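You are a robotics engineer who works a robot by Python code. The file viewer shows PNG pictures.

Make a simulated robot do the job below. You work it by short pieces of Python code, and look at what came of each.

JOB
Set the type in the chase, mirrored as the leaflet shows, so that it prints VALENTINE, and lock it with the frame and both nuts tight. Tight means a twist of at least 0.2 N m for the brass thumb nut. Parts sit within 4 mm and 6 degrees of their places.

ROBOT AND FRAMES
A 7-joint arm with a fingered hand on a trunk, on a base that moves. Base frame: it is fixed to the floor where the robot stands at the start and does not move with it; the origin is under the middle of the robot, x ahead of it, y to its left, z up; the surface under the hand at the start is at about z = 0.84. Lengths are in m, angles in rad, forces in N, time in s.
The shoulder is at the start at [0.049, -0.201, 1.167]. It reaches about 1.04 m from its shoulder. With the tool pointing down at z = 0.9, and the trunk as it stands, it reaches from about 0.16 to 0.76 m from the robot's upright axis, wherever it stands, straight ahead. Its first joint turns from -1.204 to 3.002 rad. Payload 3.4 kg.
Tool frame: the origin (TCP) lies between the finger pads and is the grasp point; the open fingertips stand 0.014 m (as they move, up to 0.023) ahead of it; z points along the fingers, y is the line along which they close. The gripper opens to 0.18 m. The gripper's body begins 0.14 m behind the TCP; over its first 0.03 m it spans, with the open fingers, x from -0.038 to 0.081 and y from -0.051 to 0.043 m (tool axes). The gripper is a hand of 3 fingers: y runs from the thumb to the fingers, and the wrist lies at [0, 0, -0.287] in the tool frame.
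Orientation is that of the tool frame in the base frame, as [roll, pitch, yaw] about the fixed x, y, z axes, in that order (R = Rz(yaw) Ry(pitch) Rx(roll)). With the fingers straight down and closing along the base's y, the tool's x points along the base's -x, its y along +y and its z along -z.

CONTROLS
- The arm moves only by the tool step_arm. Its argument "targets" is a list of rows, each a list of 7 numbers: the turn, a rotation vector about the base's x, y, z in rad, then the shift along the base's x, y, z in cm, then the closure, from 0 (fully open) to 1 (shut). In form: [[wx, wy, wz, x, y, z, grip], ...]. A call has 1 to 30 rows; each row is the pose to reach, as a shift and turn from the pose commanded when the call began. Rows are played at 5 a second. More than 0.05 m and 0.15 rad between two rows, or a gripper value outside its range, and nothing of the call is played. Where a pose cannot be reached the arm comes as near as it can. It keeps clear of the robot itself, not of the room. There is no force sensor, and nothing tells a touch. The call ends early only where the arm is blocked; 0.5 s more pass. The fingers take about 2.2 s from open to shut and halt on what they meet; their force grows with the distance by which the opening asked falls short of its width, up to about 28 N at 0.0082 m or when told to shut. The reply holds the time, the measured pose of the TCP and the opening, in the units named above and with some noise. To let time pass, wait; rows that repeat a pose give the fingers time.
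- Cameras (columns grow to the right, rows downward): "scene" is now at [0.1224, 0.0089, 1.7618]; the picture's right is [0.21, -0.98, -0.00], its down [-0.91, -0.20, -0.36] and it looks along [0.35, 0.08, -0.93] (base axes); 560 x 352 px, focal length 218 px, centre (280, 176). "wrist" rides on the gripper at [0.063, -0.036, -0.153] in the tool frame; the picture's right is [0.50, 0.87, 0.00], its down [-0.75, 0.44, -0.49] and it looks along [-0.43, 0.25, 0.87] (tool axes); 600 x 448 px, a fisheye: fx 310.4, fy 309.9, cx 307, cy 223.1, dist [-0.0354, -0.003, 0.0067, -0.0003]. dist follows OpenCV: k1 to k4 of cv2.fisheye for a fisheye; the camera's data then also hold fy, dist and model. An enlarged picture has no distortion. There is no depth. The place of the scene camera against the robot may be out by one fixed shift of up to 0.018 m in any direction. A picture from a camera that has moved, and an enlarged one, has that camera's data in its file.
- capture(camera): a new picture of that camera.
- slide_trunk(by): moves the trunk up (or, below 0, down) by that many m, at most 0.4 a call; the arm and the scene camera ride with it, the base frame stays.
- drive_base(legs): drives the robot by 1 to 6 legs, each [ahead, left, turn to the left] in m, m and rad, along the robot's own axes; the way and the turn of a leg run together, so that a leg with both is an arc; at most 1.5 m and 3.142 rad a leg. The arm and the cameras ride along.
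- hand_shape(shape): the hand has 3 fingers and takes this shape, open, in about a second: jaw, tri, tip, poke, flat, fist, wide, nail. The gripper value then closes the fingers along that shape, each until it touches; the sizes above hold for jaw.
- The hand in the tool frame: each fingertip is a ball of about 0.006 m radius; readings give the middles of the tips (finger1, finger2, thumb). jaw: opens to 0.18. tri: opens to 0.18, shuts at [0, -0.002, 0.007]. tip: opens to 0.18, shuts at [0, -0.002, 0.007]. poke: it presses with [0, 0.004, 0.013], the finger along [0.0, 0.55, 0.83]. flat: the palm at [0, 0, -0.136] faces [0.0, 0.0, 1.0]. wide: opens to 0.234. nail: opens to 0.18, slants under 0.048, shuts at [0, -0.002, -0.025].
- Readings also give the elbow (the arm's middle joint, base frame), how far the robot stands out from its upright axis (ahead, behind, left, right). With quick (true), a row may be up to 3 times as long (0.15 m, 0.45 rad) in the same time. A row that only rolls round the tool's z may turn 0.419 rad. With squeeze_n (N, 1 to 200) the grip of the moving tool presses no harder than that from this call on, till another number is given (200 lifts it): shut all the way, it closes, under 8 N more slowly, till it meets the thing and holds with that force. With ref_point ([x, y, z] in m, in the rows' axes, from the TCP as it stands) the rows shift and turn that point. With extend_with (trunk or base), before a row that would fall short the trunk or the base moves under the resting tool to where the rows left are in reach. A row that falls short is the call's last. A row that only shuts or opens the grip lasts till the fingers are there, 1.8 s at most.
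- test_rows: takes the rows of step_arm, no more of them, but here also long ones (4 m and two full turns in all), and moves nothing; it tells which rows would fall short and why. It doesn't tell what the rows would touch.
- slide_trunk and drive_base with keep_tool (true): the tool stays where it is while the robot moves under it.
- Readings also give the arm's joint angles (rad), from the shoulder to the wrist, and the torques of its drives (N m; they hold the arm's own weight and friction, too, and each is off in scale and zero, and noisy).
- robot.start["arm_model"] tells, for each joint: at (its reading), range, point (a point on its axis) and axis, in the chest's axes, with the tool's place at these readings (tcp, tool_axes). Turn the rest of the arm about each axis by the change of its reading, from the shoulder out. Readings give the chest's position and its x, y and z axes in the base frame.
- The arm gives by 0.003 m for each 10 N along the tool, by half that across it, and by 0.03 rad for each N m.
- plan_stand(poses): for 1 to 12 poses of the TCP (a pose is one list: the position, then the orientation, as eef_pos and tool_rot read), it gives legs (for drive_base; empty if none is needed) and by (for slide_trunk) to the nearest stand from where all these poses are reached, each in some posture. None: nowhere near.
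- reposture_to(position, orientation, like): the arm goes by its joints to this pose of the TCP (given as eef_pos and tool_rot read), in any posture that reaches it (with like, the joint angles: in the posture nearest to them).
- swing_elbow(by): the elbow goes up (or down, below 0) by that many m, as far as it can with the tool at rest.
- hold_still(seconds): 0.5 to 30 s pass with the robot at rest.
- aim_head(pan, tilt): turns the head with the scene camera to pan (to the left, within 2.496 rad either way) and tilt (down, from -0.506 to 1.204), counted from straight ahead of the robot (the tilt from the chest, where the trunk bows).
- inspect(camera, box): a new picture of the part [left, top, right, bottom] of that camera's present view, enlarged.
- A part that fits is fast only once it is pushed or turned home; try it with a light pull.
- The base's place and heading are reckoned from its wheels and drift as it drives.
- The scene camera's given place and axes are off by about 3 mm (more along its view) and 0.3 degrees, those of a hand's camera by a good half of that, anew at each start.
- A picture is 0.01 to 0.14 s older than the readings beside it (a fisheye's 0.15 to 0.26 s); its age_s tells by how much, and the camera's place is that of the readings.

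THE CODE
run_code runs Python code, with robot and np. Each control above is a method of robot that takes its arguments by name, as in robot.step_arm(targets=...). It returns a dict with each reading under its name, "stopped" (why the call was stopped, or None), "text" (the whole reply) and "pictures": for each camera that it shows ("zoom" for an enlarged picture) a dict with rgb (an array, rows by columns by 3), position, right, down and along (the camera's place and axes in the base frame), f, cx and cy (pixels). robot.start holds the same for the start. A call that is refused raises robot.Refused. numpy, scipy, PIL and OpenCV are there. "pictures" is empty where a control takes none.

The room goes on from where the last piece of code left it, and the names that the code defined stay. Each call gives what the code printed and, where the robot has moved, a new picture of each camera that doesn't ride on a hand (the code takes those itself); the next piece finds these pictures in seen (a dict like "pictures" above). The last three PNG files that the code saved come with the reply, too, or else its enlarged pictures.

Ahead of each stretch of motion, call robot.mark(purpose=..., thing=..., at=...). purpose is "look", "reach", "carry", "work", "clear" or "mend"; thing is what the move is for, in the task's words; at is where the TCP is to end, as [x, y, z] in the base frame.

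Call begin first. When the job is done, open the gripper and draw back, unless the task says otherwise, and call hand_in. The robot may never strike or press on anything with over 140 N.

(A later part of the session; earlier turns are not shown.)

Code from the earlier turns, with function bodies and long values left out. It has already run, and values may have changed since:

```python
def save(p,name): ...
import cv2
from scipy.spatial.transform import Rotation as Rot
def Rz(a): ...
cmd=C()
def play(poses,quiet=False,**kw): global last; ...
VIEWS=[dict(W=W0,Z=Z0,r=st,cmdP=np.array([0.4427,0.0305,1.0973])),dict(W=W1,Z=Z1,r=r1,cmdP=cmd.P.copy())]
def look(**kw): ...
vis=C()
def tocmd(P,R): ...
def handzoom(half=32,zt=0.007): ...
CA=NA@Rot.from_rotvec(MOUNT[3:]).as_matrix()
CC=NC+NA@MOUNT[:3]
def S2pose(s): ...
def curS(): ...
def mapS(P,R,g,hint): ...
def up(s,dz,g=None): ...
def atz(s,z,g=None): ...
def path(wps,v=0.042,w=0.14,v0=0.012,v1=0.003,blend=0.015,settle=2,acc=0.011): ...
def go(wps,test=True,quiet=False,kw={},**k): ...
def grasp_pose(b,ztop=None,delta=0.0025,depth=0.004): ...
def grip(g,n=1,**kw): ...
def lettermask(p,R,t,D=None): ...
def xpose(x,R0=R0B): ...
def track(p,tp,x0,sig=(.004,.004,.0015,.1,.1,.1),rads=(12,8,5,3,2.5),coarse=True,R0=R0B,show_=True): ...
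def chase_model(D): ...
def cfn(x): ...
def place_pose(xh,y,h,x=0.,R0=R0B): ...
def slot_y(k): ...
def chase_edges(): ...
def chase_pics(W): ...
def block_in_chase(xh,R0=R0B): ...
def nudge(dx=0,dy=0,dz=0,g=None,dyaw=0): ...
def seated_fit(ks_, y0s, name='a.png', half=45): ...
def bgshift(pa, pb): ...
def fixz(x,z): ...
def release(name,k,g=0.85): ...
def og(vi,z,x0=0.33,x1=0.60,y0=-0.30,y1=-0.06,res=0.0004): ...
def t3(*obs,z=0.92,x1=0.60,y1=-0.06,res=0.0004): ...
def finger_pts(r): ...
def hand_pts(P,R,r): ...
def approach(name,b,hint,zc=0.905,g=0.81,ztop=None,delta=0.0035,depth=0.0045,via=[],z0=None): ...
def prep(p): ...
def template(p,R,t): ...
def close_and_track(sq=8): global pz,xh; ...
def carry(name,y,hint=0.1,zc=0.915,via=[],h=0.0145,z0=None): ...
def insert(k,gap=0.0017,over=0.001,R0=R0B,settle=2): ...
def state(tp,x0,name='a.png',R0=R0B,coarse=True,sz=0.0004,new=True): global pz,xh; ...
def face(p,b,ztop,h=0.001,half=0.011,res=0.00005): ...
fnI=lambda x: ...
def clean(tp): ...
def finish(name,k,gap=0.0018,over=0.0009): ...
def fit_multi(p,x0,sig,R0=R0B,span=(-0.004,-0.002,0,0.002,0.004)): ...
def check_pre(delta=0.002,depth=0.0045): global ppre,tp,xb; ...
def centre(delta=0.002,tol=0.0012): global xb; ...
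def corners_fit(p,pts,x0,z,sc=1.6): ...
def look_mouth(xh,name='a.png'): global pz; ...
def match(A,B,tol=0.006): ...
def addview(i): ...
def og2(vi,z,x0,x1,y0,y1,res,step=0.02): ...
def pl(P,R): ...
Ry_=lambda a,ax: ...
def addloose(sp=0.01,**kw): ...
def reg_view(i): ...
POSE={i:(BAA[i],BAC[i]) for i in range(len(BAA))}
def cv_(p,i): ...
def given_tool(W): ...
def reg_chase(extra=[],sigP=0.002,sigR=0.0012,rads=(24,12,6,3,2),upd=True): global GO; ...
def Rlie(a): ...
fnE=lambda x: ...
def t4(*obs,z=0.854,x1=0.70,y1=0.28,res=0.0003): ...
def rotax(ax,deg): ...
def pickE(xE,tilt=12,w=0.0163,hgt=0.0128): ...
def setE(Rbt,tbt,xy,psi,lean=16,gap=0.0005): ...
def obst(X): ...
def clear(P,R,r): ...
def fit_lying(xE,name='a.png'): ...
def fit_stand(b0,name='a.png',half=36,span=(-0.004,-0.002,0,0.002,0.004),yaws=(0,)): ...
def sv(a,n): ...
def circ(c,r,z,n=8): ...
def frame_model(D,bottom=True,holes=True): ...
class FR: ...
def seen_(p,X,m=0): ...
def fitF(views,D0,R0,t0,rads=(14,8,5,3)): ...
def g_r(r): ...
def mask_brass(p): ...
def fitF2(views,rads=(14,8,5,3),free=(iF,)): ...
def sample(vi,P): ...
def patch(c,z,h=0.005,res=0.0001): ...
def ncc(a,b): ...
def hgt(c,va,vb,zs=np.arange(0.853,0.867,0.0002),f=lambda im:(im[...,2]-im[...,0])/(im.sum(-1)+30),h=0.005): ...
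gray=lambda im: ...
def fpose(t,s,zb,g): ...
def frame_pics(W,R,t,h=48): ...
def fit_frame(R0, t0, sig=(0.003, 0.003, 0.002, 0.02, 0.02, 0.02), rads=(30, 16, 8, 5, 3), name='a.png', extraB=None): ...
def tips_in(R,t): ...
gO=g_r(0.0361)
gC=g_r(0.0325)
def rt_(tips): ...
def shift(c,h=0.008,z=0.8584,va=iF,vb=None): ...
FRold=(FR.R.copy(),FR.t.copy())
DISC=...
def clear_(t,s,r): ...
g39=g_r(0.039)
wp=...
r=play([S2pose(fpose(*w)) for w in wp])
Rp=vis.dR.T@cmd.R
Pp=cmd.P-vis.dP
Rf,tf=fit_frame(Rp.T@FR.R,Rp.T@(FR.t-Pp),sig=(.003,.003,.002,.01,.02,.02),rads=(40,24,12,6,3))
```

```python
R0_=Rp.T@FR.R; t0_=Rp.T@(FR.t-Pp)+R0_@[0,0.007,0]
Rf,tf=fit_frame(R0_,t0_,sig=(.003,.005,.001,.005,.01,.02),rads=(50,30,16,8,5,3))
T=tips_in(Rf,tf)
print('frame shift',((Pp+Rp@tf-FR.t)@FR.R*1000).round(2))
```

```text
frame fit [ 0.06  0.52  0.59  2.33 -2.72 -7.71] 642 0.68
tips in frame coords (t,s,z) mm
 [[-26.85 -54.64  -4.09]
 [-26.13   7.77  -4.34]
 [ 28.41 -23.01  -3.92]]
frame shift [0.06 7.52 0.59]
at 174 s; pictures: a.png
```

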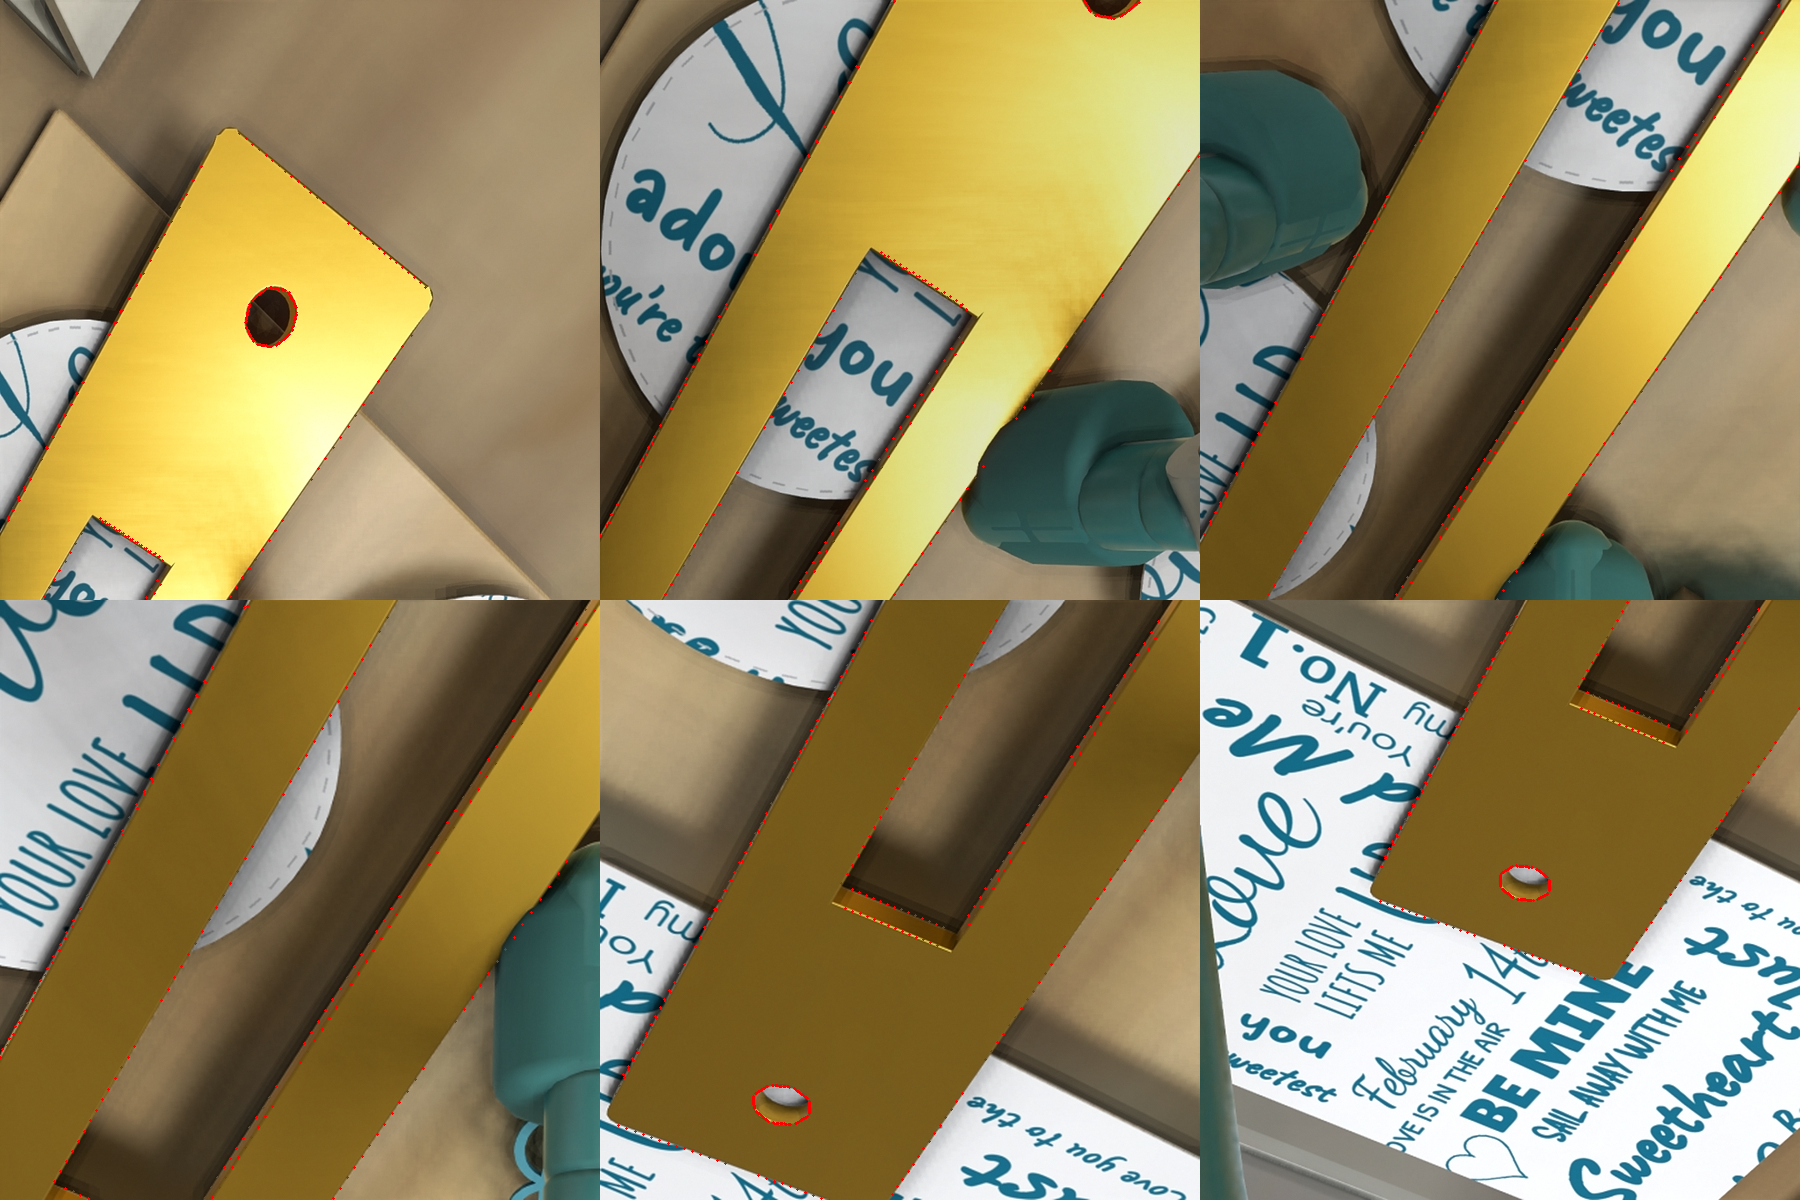

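```python
r=grip(gC,3,squeeze_n=22); print(rt_(r['fingertips']))
Rf,tf=fit_frame(Rf,tf,sig=(.003,.004,.002,.01,.02,.02),rads=(40,24,12,6,3))
T=tips_in(Rf,tf)
if np.abs(T[:,0]).max()<0.0263:
    r=grip(0.77,4); print(rt_(r['fingertips']))
    Rf,tf=fit_frame(Rf,tf,sig=(.003,.004,.002,.01,.02,.02),rads=(40,24,12,6,3))
    T=tips_in(Rf,tf)
save(handzoom(110),'b.png')
```

```text
t 175.8 stop None pos [0.5856, 0.4117, 0.864] rot [-3.136, 0.002, -1.348] w 0.0522 
 tips [[0.0252, 0.0159, 0.0074], [-0.0246, 0.0164, 0.0076], [-0.0002, -0.0339, 0.0059]] 
 q [1.703, -0.161, -1.677, 0.866, -1.48, 1.501, 0.801] tq [27.95, -1.44, 7.97, -2.03, 0.78, -0.12, -0.1] 
 cmd [0.5882 0.4088 0.8652] [-3.138  0.001 -1.346] 0.708 chest [0.0361, 0.1975, 1.1653] elbow [0.426, 0.0897, 1.1756]
[[29.8  1.2  7.4]
 [29.5 -1.9  7.6]
 [33.9 -0.2  5.9]]
frame fit [ 0.59 -0.3  -0.39  0.18  0.31  2.16] 609 0.65
tips in frame coords (t,s,z) mm
 [[-25.29 -48.07  -3.62]
 [-26.06   1.73  -3.94]
 [ 24.37 -22.39  -2.3 ]]
t 178.5 stop None pos [0.5858, 0.4117, 0.8636] rot [-3.136, 0.002, -1.348] w 0.0444 
 tips [[0.0076, 0.0142, 0.0028], [-0.0085, 0.0141, 0.0025], [-0.0002, -0.0339, 0.0059]] 
 q [1.703, -0.159, -1.677, 0.866, -1.48, 1.501, 0.801] tq [28.44, -1.34, 8.32, -1.56, 1.08, 0.01, -0.06] 
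 cmd [0.5882 0.4088 0.8652] [-3.138  0.001 -1.346] 0.77 chest [0.0363, 0.1975, 1.1653] elbow [0.426, 0.0897, 1.1756]
[[13.7  8.5  2.8]
 [14.4 -8.   2.5]
 [33.9 -0.2  5.9]]
frame fit [ 0.53 -0.05  1.19 -1.77 25.48  6.39] 607 0.58
tips in frame coords (t,s,z) mm
 [[-24.38 -30.24  -0.93]
 [-24.28 -14.14  -0.64]
 [ 23.78 -22.49  -2.93]]
at 178 s; pictures: scene, a.png, b.png
```

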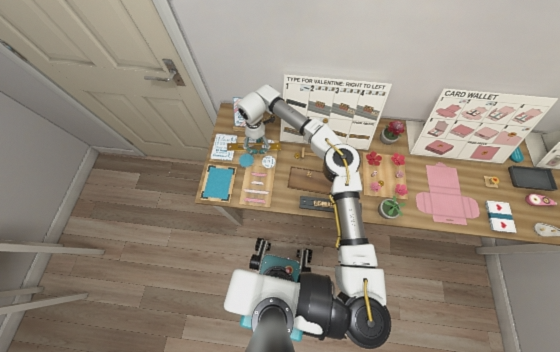

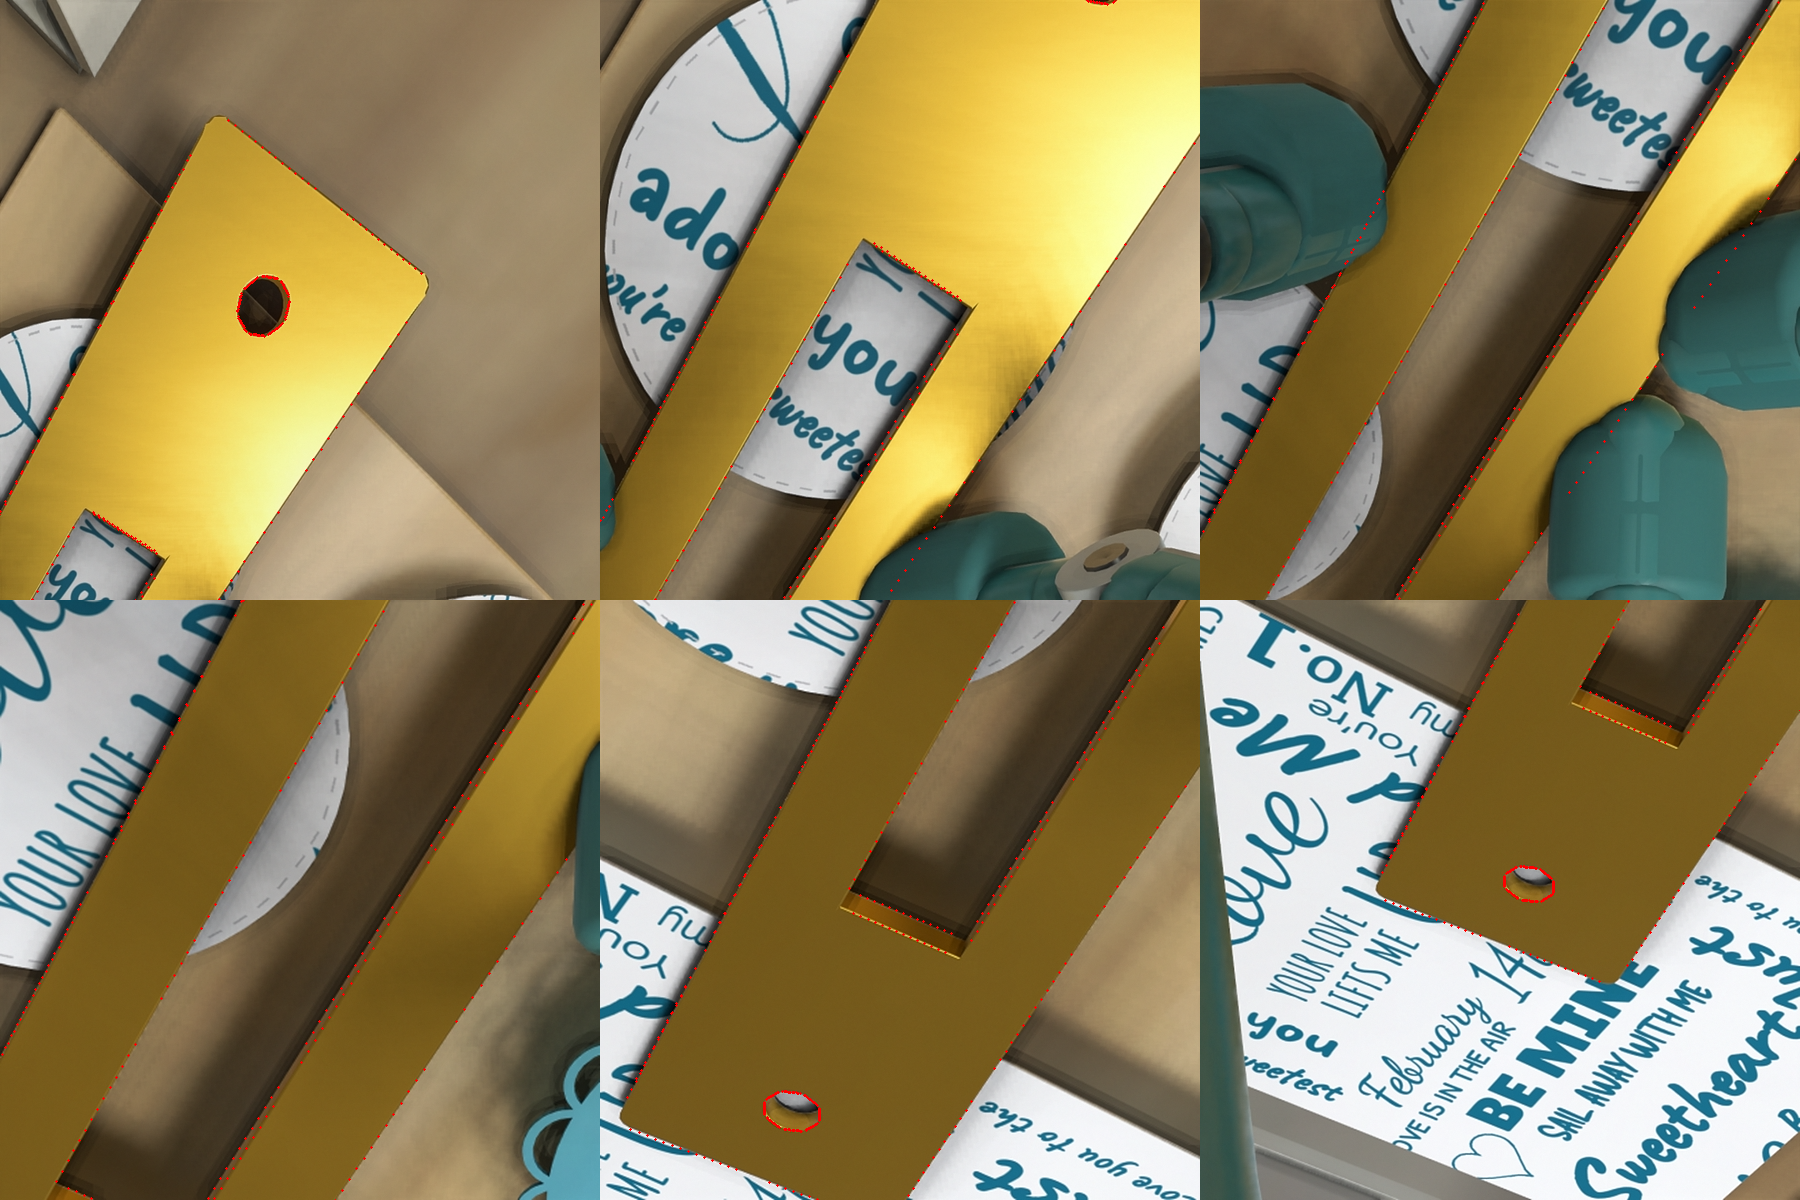

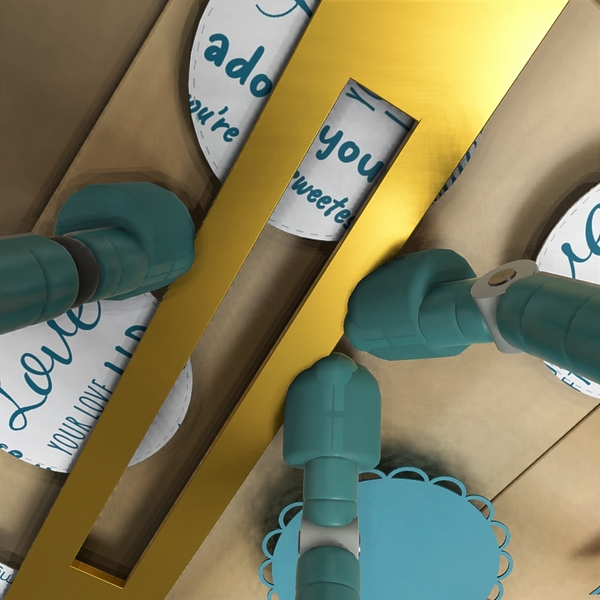

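```python
Rp=vis.dR.T@cmd.R; Pp=cmd.P-vis.dP
FR.R=Rp@Rf; FR.t=Pp+Rp@tf; print(FR.t,Rot.from_matrix(FR.R).as_euler('xyz'))
robot.mark(purpose='carry',thing='frame',at=[0.385,0.015,0.873])
s0=curS(); ps=[S2pose(up(s0,dz)) for dz in (0.0015,0.0035,0.0055,0.006,0.006,0.006)]
r=play(ps); print(rt_(r['fingertips']))
Rf,tf=fit_frame(Rf@Rot.from_rotvec([-0.025,0,0]).as_matrix(),tf,sig=(.003,.003,.003,.05,.05,.02),rads=(50,30,16,8,5,3))
T=tips_in(Rf,tf)
Rp=vis.dR.T@cmd.R; Pp=cmd.P-vis.dP; print(Pp+Rp@tf,Rot.from_matrix(Rp@Rf).as_euler('xyz'))
print([ (Pp+Rp@(tf+Rf@[0,s,0]))[2].round(4) for s in (-0.125,-0.065,0,0.125)])
```

```text
[0.59117343 0.43654365 0.86249534] [0.00191755 0.02547231 0.2234505 ]
t 179.8 stop None pos [0.5868, 0.4088, 0.8689] rot [-3.138, 0.002, -1.348] w 0.0444 
 tips [[0.0088, 0.0137, 0.0024], [-0.0089, 0.0143, 0.0031], [0.0001, -0.033, 0.0077]] 
 q [1.71, -0.157, -1.672, 0.871, -1.477, 1.51, 0.803] tq [29.73, -1.69, 8.68, -2.08, 1.07, 0.03, -0.06] 
 cmd [0.5882 0.4088 0.8712] [-3.138  0.001 -1.346] 0.77 chest [0.0364, 0.1976, 1.1653] elbow [0.4258, 0.0888, 1.1765]
[[14.5  7.5  2.4]
 [14.9 -7.9  3.1]
 [33.   0.1  7.7]]
frame fit [-0.08  0.1  -1.23 -7.23 18.41 -4.73] 622 0.61
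tips in frame coords (t,s,z) mm
 [[-23.66 -31.63  -0.74]
 [-24.3  -13.91  -0.91]
 [ 23.19 -22.62  -3.83]]
[0.59104916 0.43658492 0.86726767] [-0.0304924   0.04374665  0.21822992]
[np.float64(0.8711), np.float64(0.8692), np.float64(0.8673), np.float64(0.8635)]
at 180 s; pictures: scene, a.png
```

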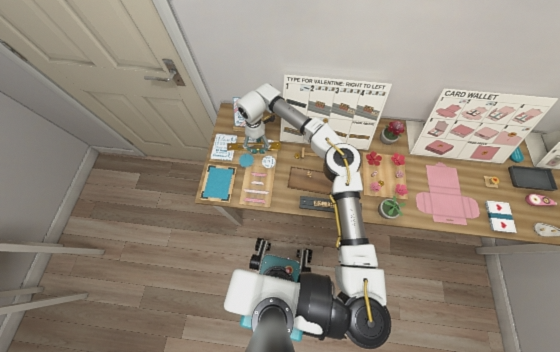

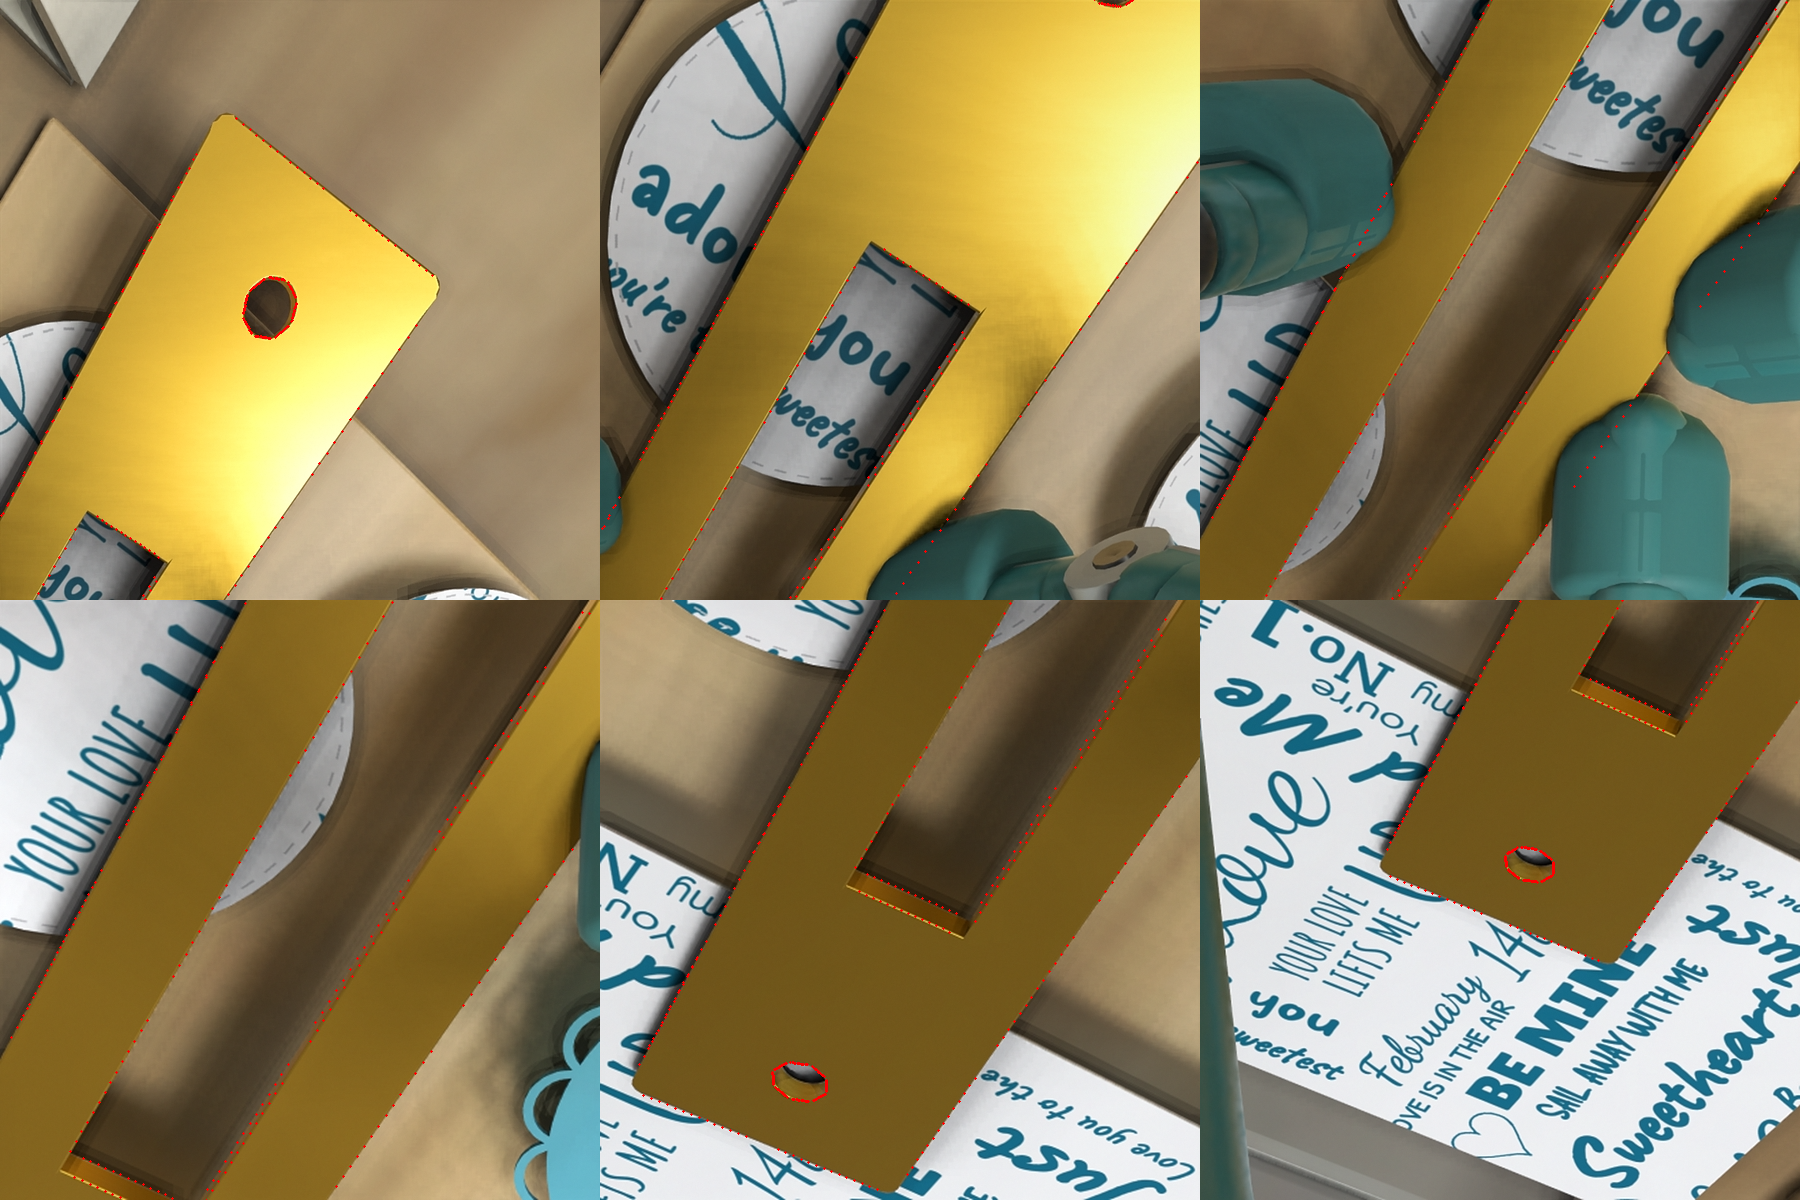

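```python
robot.mark(purpose='mend',thing='frame',at=[0.586,0.413,0.864])
es=FRold[0][:,1]*[1,1,0]; et=FRold[0][:,0]*[1,1,0]
s0=curS(); ps=[]
for ds,dz in ((2,0),(5,-0.5),(7.5,-2),(8.5,-4.5),(8.5,-6.0),(8.5,-6.0)):
    s=s0.copy(); s[:3]+=(-ds*es-0.06*ds*et)/1000; s[2]+=dz/1000; ps.append(S2pose(s))
g37=g_r(0.0368)
ps+=[(ps[-1][0],ps[-1][1],g37)]*3
r=play(ps); print(rt_(r['fingertips']))
Rp=vis.dR.T@cmd.R; Pp=cmd.P-vis.dP
Rf,tf=fit_frame(Rp.T@Rz(0.219),Rp.T@(np.r_[(FR.t-0.0085*es-0.0005*et)[:2],0.8613]-Pp),sig=(.003,.004,.002,.02,.03,.02),rads=(50,30,16,8,5,3))
T=tips_in(Rf,tf)
FR.R=Rp@Rf; FR.t=Pp+Rp@tf; print(FR.t,Rot.from_matrix(FR.R).as_euler('xyz'),((FR.t-FRold[1])@FRold[0]*1000).round(1))
sv(cv2.resize(np.array(fit_frame.W['rgb']).astype(np.uint8),None,fx=2,fy=2),'b.png')
```

```text
t 182.3 stop None pos [0.5858, 0.401, 0.8637] rot [-3.136, 0.002, -1.348] w 0.0614 
 tips [[0.032, 0.0197, 0.0071], [-0.0324, 0.0187, 0.007], [-0.0001, -0.0373, 0.0071]] 
 q [1.705, -0.134, -1.677, 0.895, -1.48, 1.501, 0.805] tq [28.28, -1.38, 7.94, -1.94, 0.94, -0.03, -0.1] 
 cmd [0.5895 0.4004 0.8652] [-3.138  0.001 -1.346] 0.66 chest [0.0362, 0.1975, 1.1653] elbow [0.4261, 0.079, 1.1736]
[[37.6  1.1  7.1]
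 [37.4  0.   7. ]
 [37.3 -0.1  7.1]]
frame fit [-1.78 -0.24 -0.12  2.67  0.07 -4.18] 650 0.67
tips in frame coords (t,s,z) mm
 [[-27.7  -54.65  -3.23]
 [-27.19   9.76  -3.23]
 [ 29.05 -22.11  -3.41]]
[0.59082025 0.42751273 0.86118343] [0.00267292 0.00007897 0.21481676] [ 3.3 -3.9  0.2]
at 182 s; pictures: scene, a.png, b.png
```

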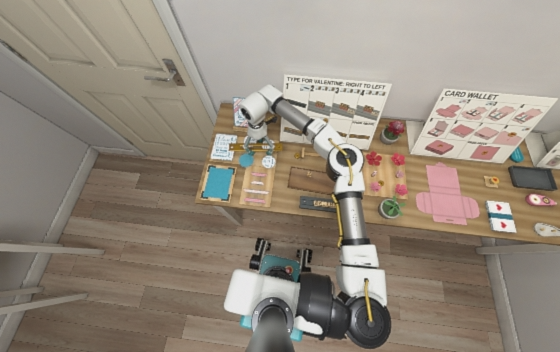

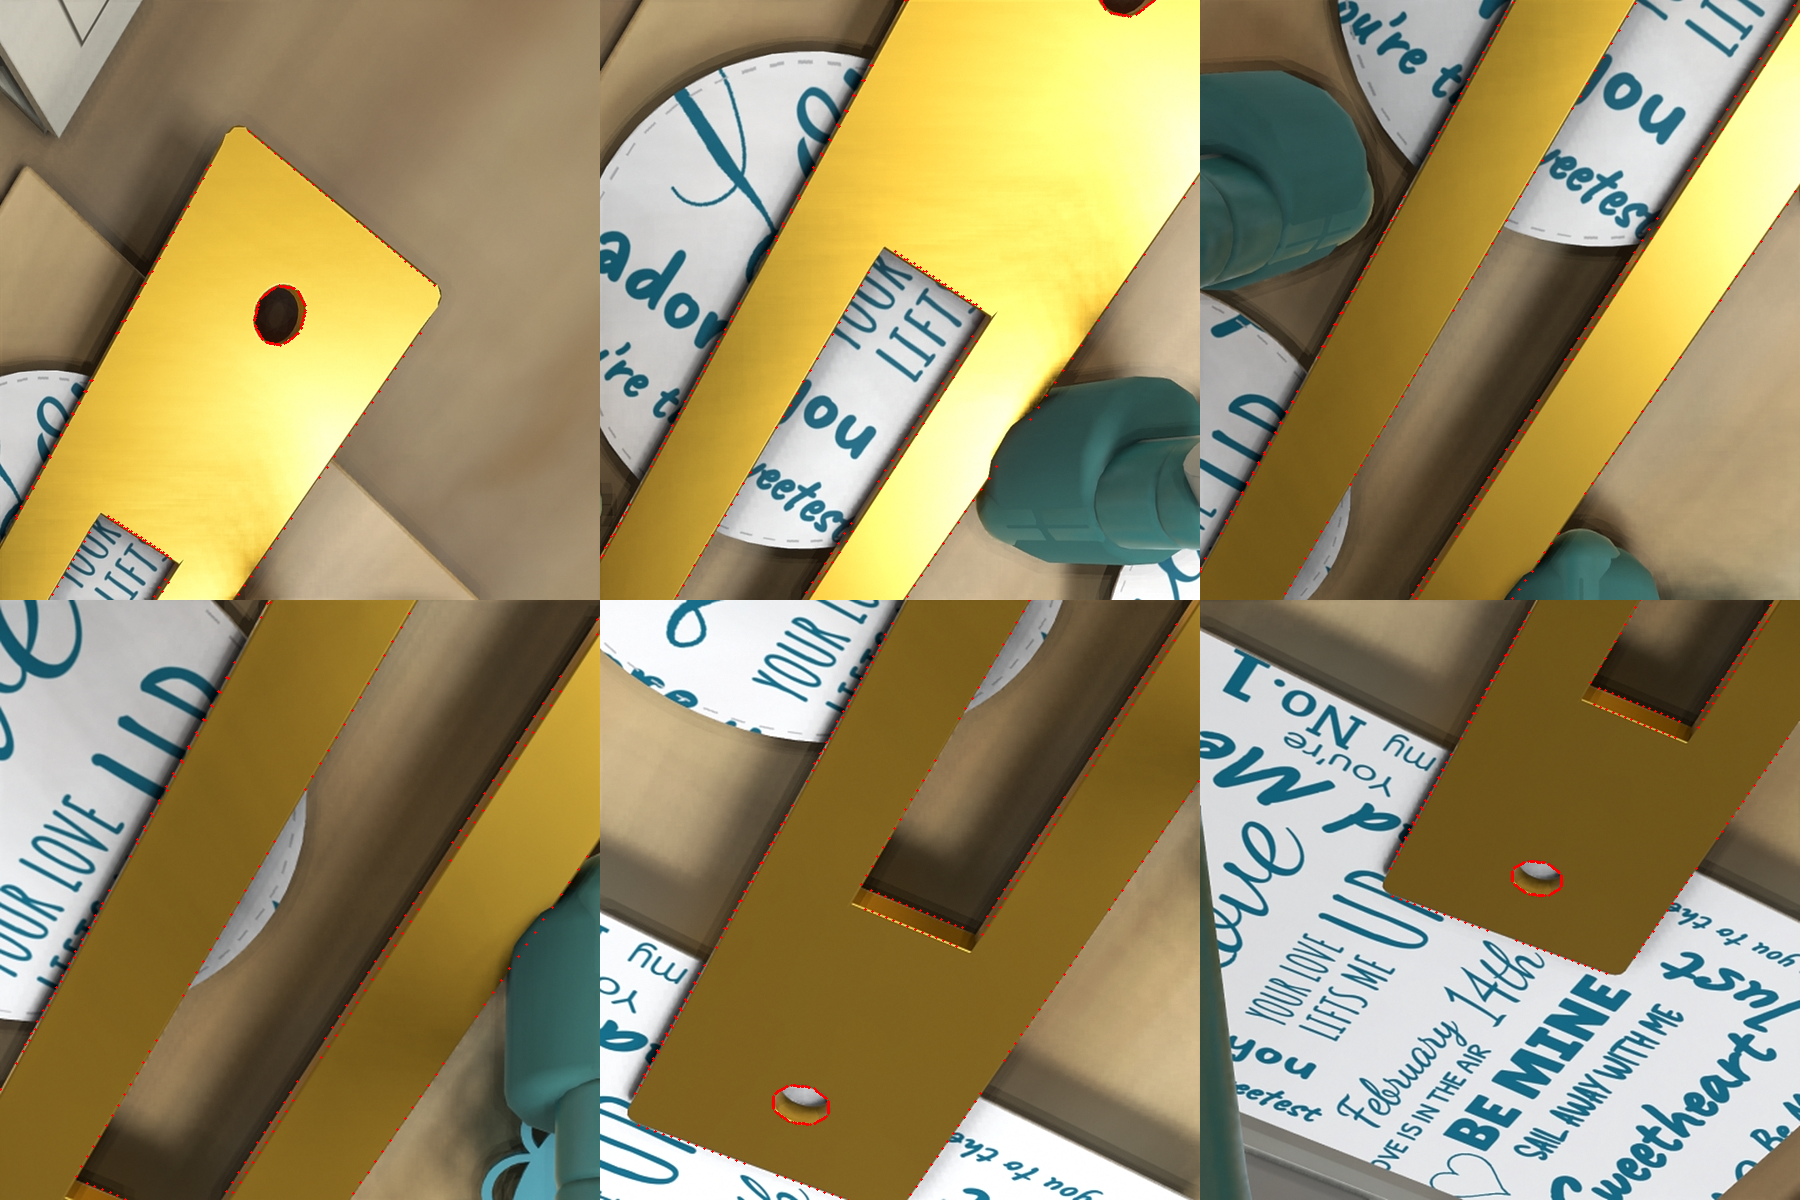

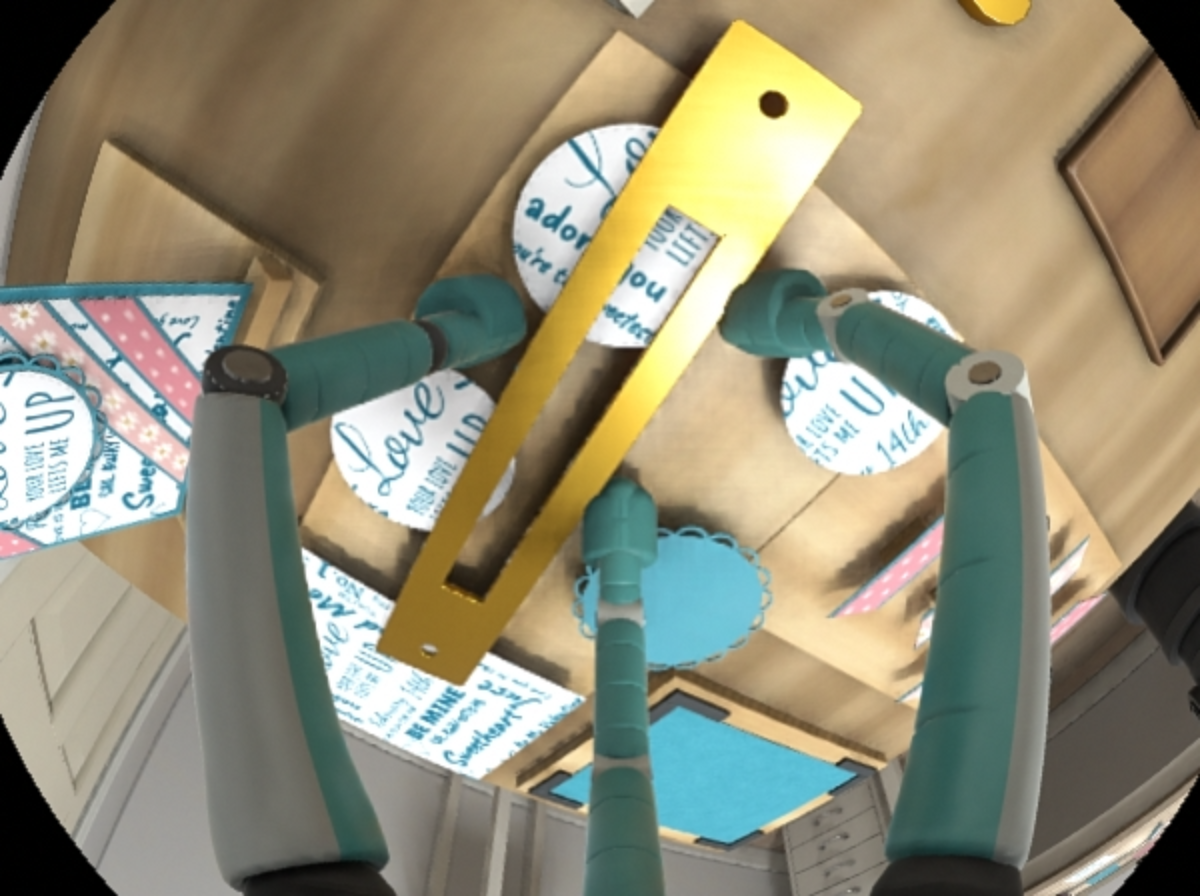

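```python
W=look(x0=0.46,x1=0.66,y0=0.33,y1=0.54,size=80,step=56); iH=len(VIEWS)-1; POSE[iH]=(Rp@CA,Pp+Rp@CC)
sv(og2(iH,0.8587,0.47,0.66,0.31,0.53,0.0002),'a.png')
```

```text
at 182 s; pictures: a.png
```

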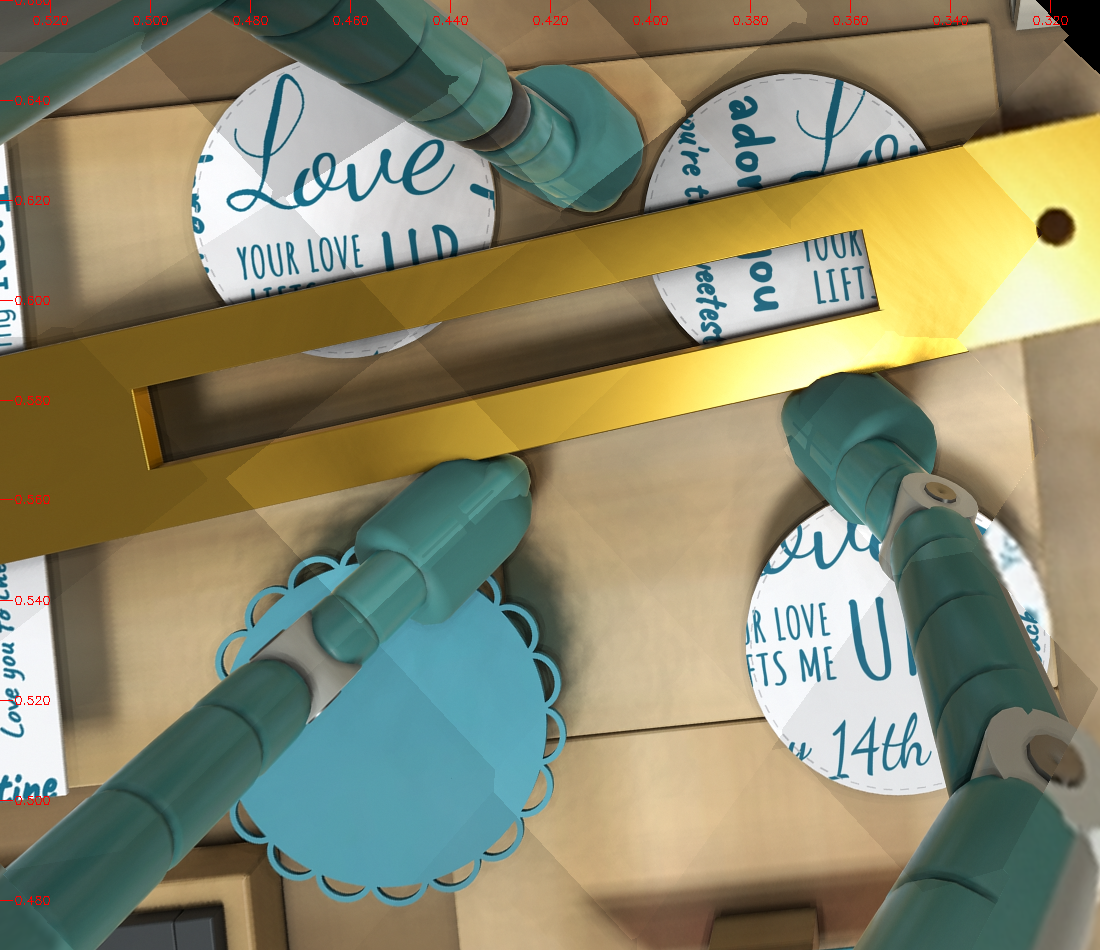

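```python
g35=g_r(0.0352)
s0=curS(); ps=[]
for ds,dt in ((1,-0.2),(3,-0.3),(5.5,-0.3),(7.5,-0.3),(8,-0.3),(8,-0.3),(8,-0.3)):
    s=s0.copy(); s[:3]+=(ds*FR.R[:,1]+dt*FR.R[:,0])/1000; s[2]-=0.0003; s[6]=g35; ps.append(S2pose(s))
r=play(ps,squeeze_n=10); print(rt_(r['fingertips']))
r=grip(gC,2); print(rt_(r['fingertips']))
Rp=vis.dR.T@cmd.R; Pp=cmd.P-vis.dP
Rf,tf=fit_frame(Rp.T@FR.R,Rp.T@(FR.t-Pp),sig=(.003,.004,.002,.02,.03,.02),rads=(50,30,16,8,5,3))
T=tips_in(Rf,tf)
save(handzoom(110),'b.png')
```

```text
t 183.8 stop None pos [0.5857, 0.4095, 0.8641] rot [-3.136, 0.002, -1.348] w 0.0586 
 tips [[0.0308, 0.0181, 0.0065], [-0.0305, 0.018, 0.0066], [0.0006, -0.036, 0.0076]] 
 q [1.703, -0.155, -1.677, 0.874, -1.48, 1.501, 0.805] tq [28.73, -1.83, 7.74, -1.78, 0.91, -0.01, -0.02] 
 cmd [0.5875 0.4081 0.8649] [-3.138  0.001 -1.346] 0.678 chest [0.0362, 0.1975, 1.1653] elbow [0.4248, 0.0883, 1.1733]
[[35.7  0.3  6.5]
 [35.4 -0.3  6.6]
 [36.   0.6  7.6]]
t 185.3 stop None pos [0.5857, 0.4095, 0.8645] rot [-3.136, 0.002, -1.348] w 0.0509 
 tips [[0.0251, 0.0158, 0.0065], [-0.0244, 0.0163, 0.007], [0.0002, -0.0343, 0.0082]] 
 q [1.703, -0.155, -1.676, 0.874, -1.48, 1.501, 0.805] tq [27.81, -1.35, 7.87, -2.26, 0.83, -0.07, -0.13] 
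 cmd [0.5875 0.4081 0.8649] [-3.138  0.001 -1.346] 0.708 chest [0.0361, 0.1975, 1.1653] elbow [0.4248, 0.0883, 1.1733]
[[29.6  1.1  6.5]
 [29.3 -1.9  7. ]
 [34.3  0.2  8.2]]
frame fit [ 0.94  0.19 -0.11  0.3  -1.03  5.88] 617 0.63
tips in frame coords (t,s,z) mm
 [[-25.32 -39.76  -2.8 ]
 [-25.91   9.74  -3.39]
 [ 24.73 -14.77  -4.71]]
at 185 s; pictures: scene, a.png, b.png
```

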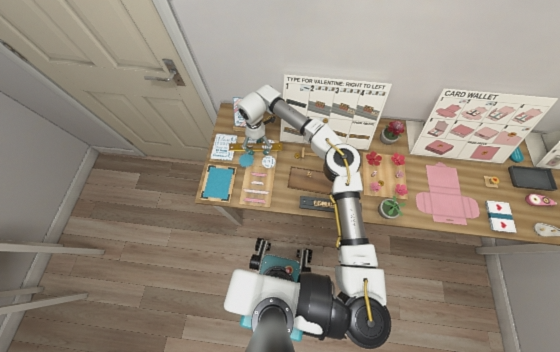

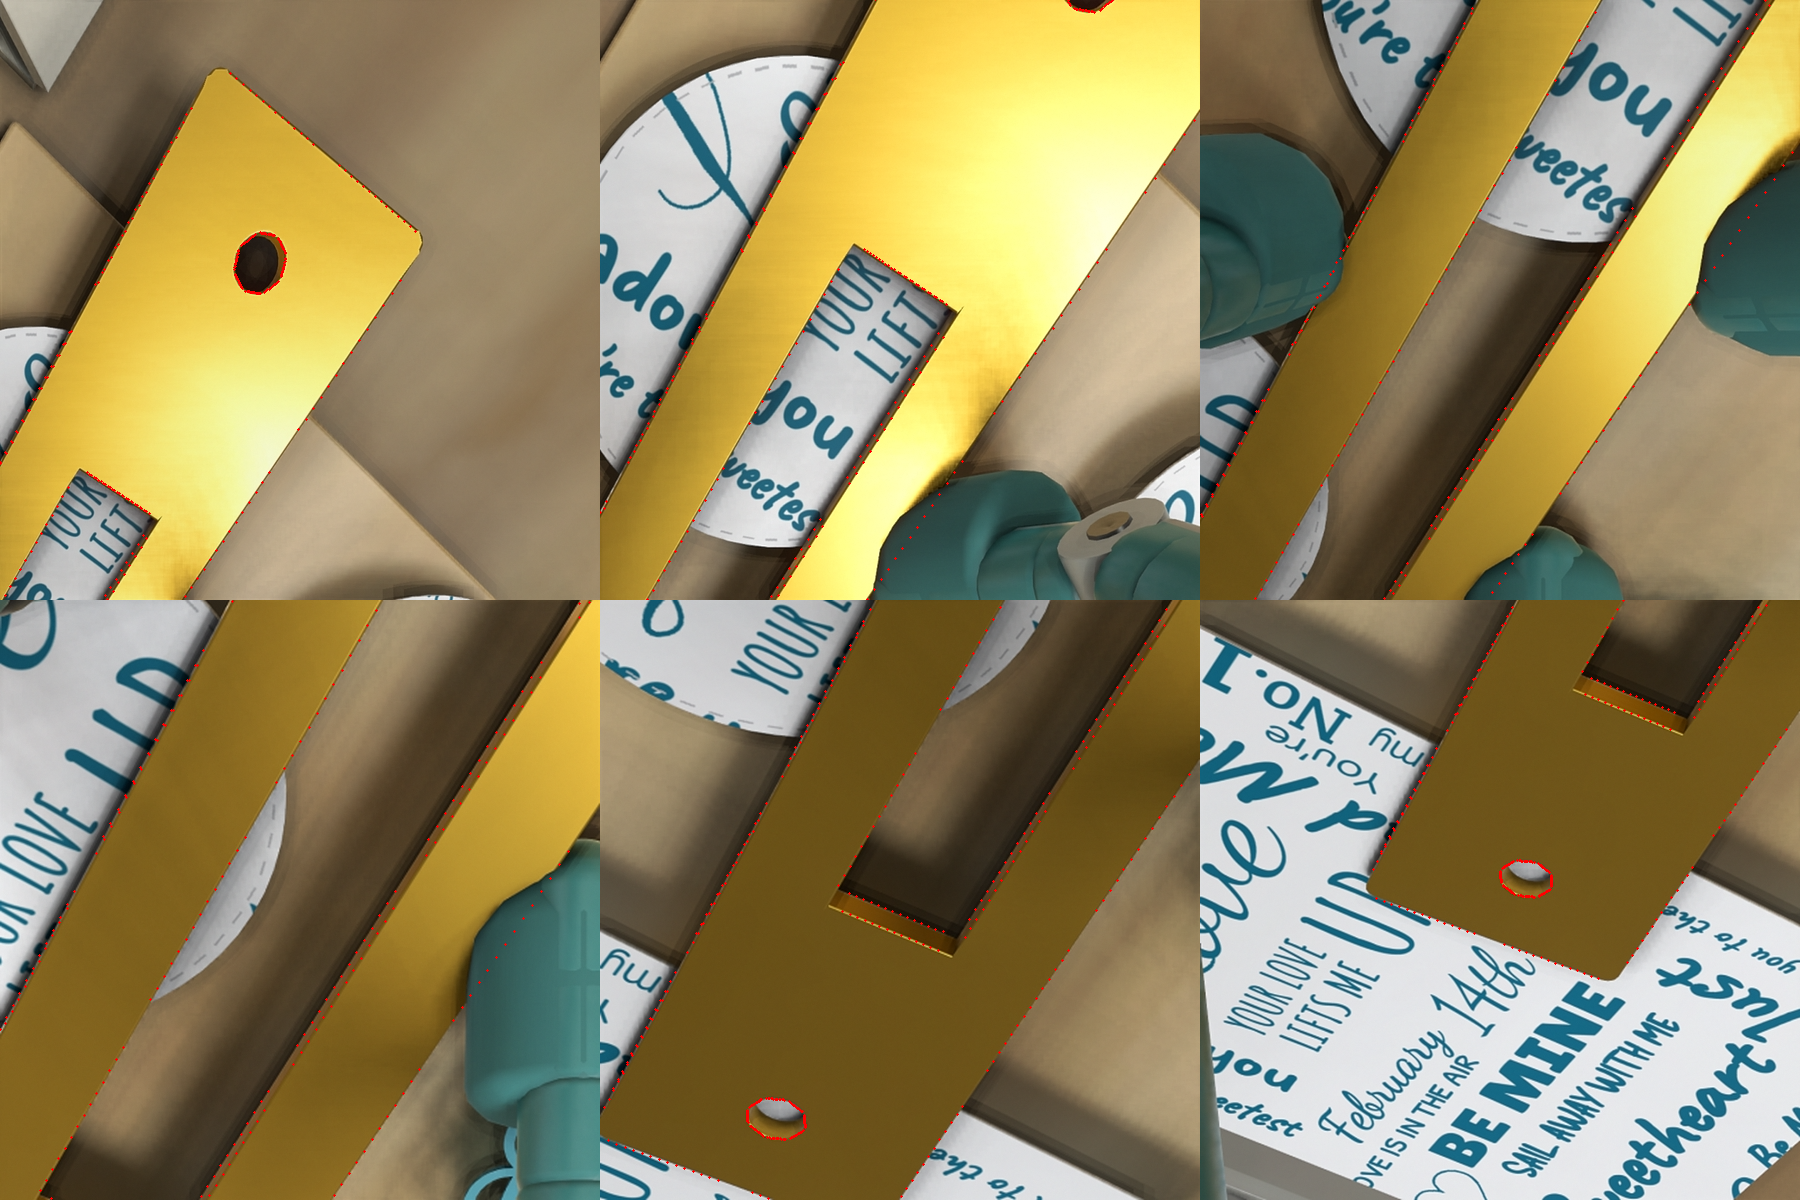

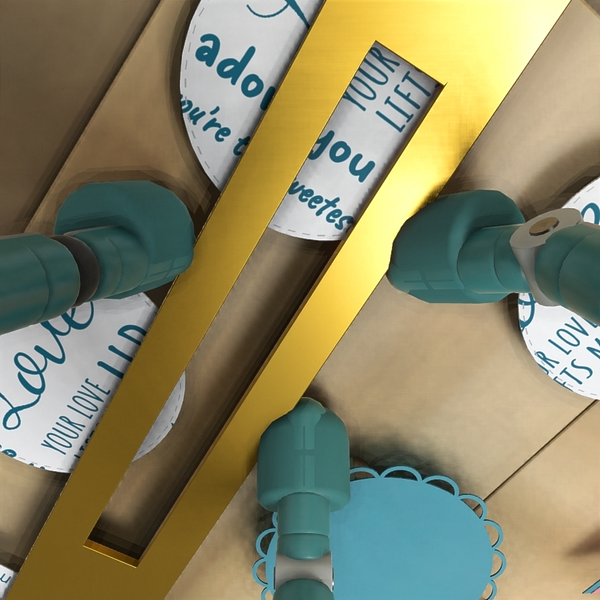

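```python
r=grip(0.77,2,squeeze_n=10); print(rt_(r['fingertips']))
Rf,tf=fit_frame(Rf,tf,sig=(.003,.004,.002,.02,.03,.02),rads=(40,24,12,6,3))
T=tips_in(Rf,tf)
```

```text
t 186.2 stop None pos [0.5858, 0.4096, 0.864] rot [-3.136, 0.002, -1.348] w 0.0458 
 tips [[0.0157, 0.0151, 0.0048], [-0.0149, 0.0155, 0.0041], [-0.0003, -0.0327, 0.0067]] 
 q [1.703, -0.155, -1.677, 0.874, -1.48, 1.501, 0.805] tq [28.98, -0.87, 7.85, -1.93, 0.97, 0.06, -0.13] 
 cmd [0.5875 0.4081 0.8649] [-3.138  0.001 -1.346] 0.77 chest [0.0362, 0.1975, 1.1653] elbow [0.4248, 0.0883, 1.1733]
[[21.1  5.2  4.8]
 [20.7 -6.   4.1]
 [32.7 -0.3  6.7]]
frame fit [-0.16 -0.04  0.52  0.86  5.39  0.51] 616 0.65
tips in frame coords (t,s,z) mm
 [[-24.48 -30.3   -1.74]
 [-24.92   0.3   -1.13]
 [ 23.3  -14.25  -3.59]]
at 186 s; pictures: scene, a.png
```

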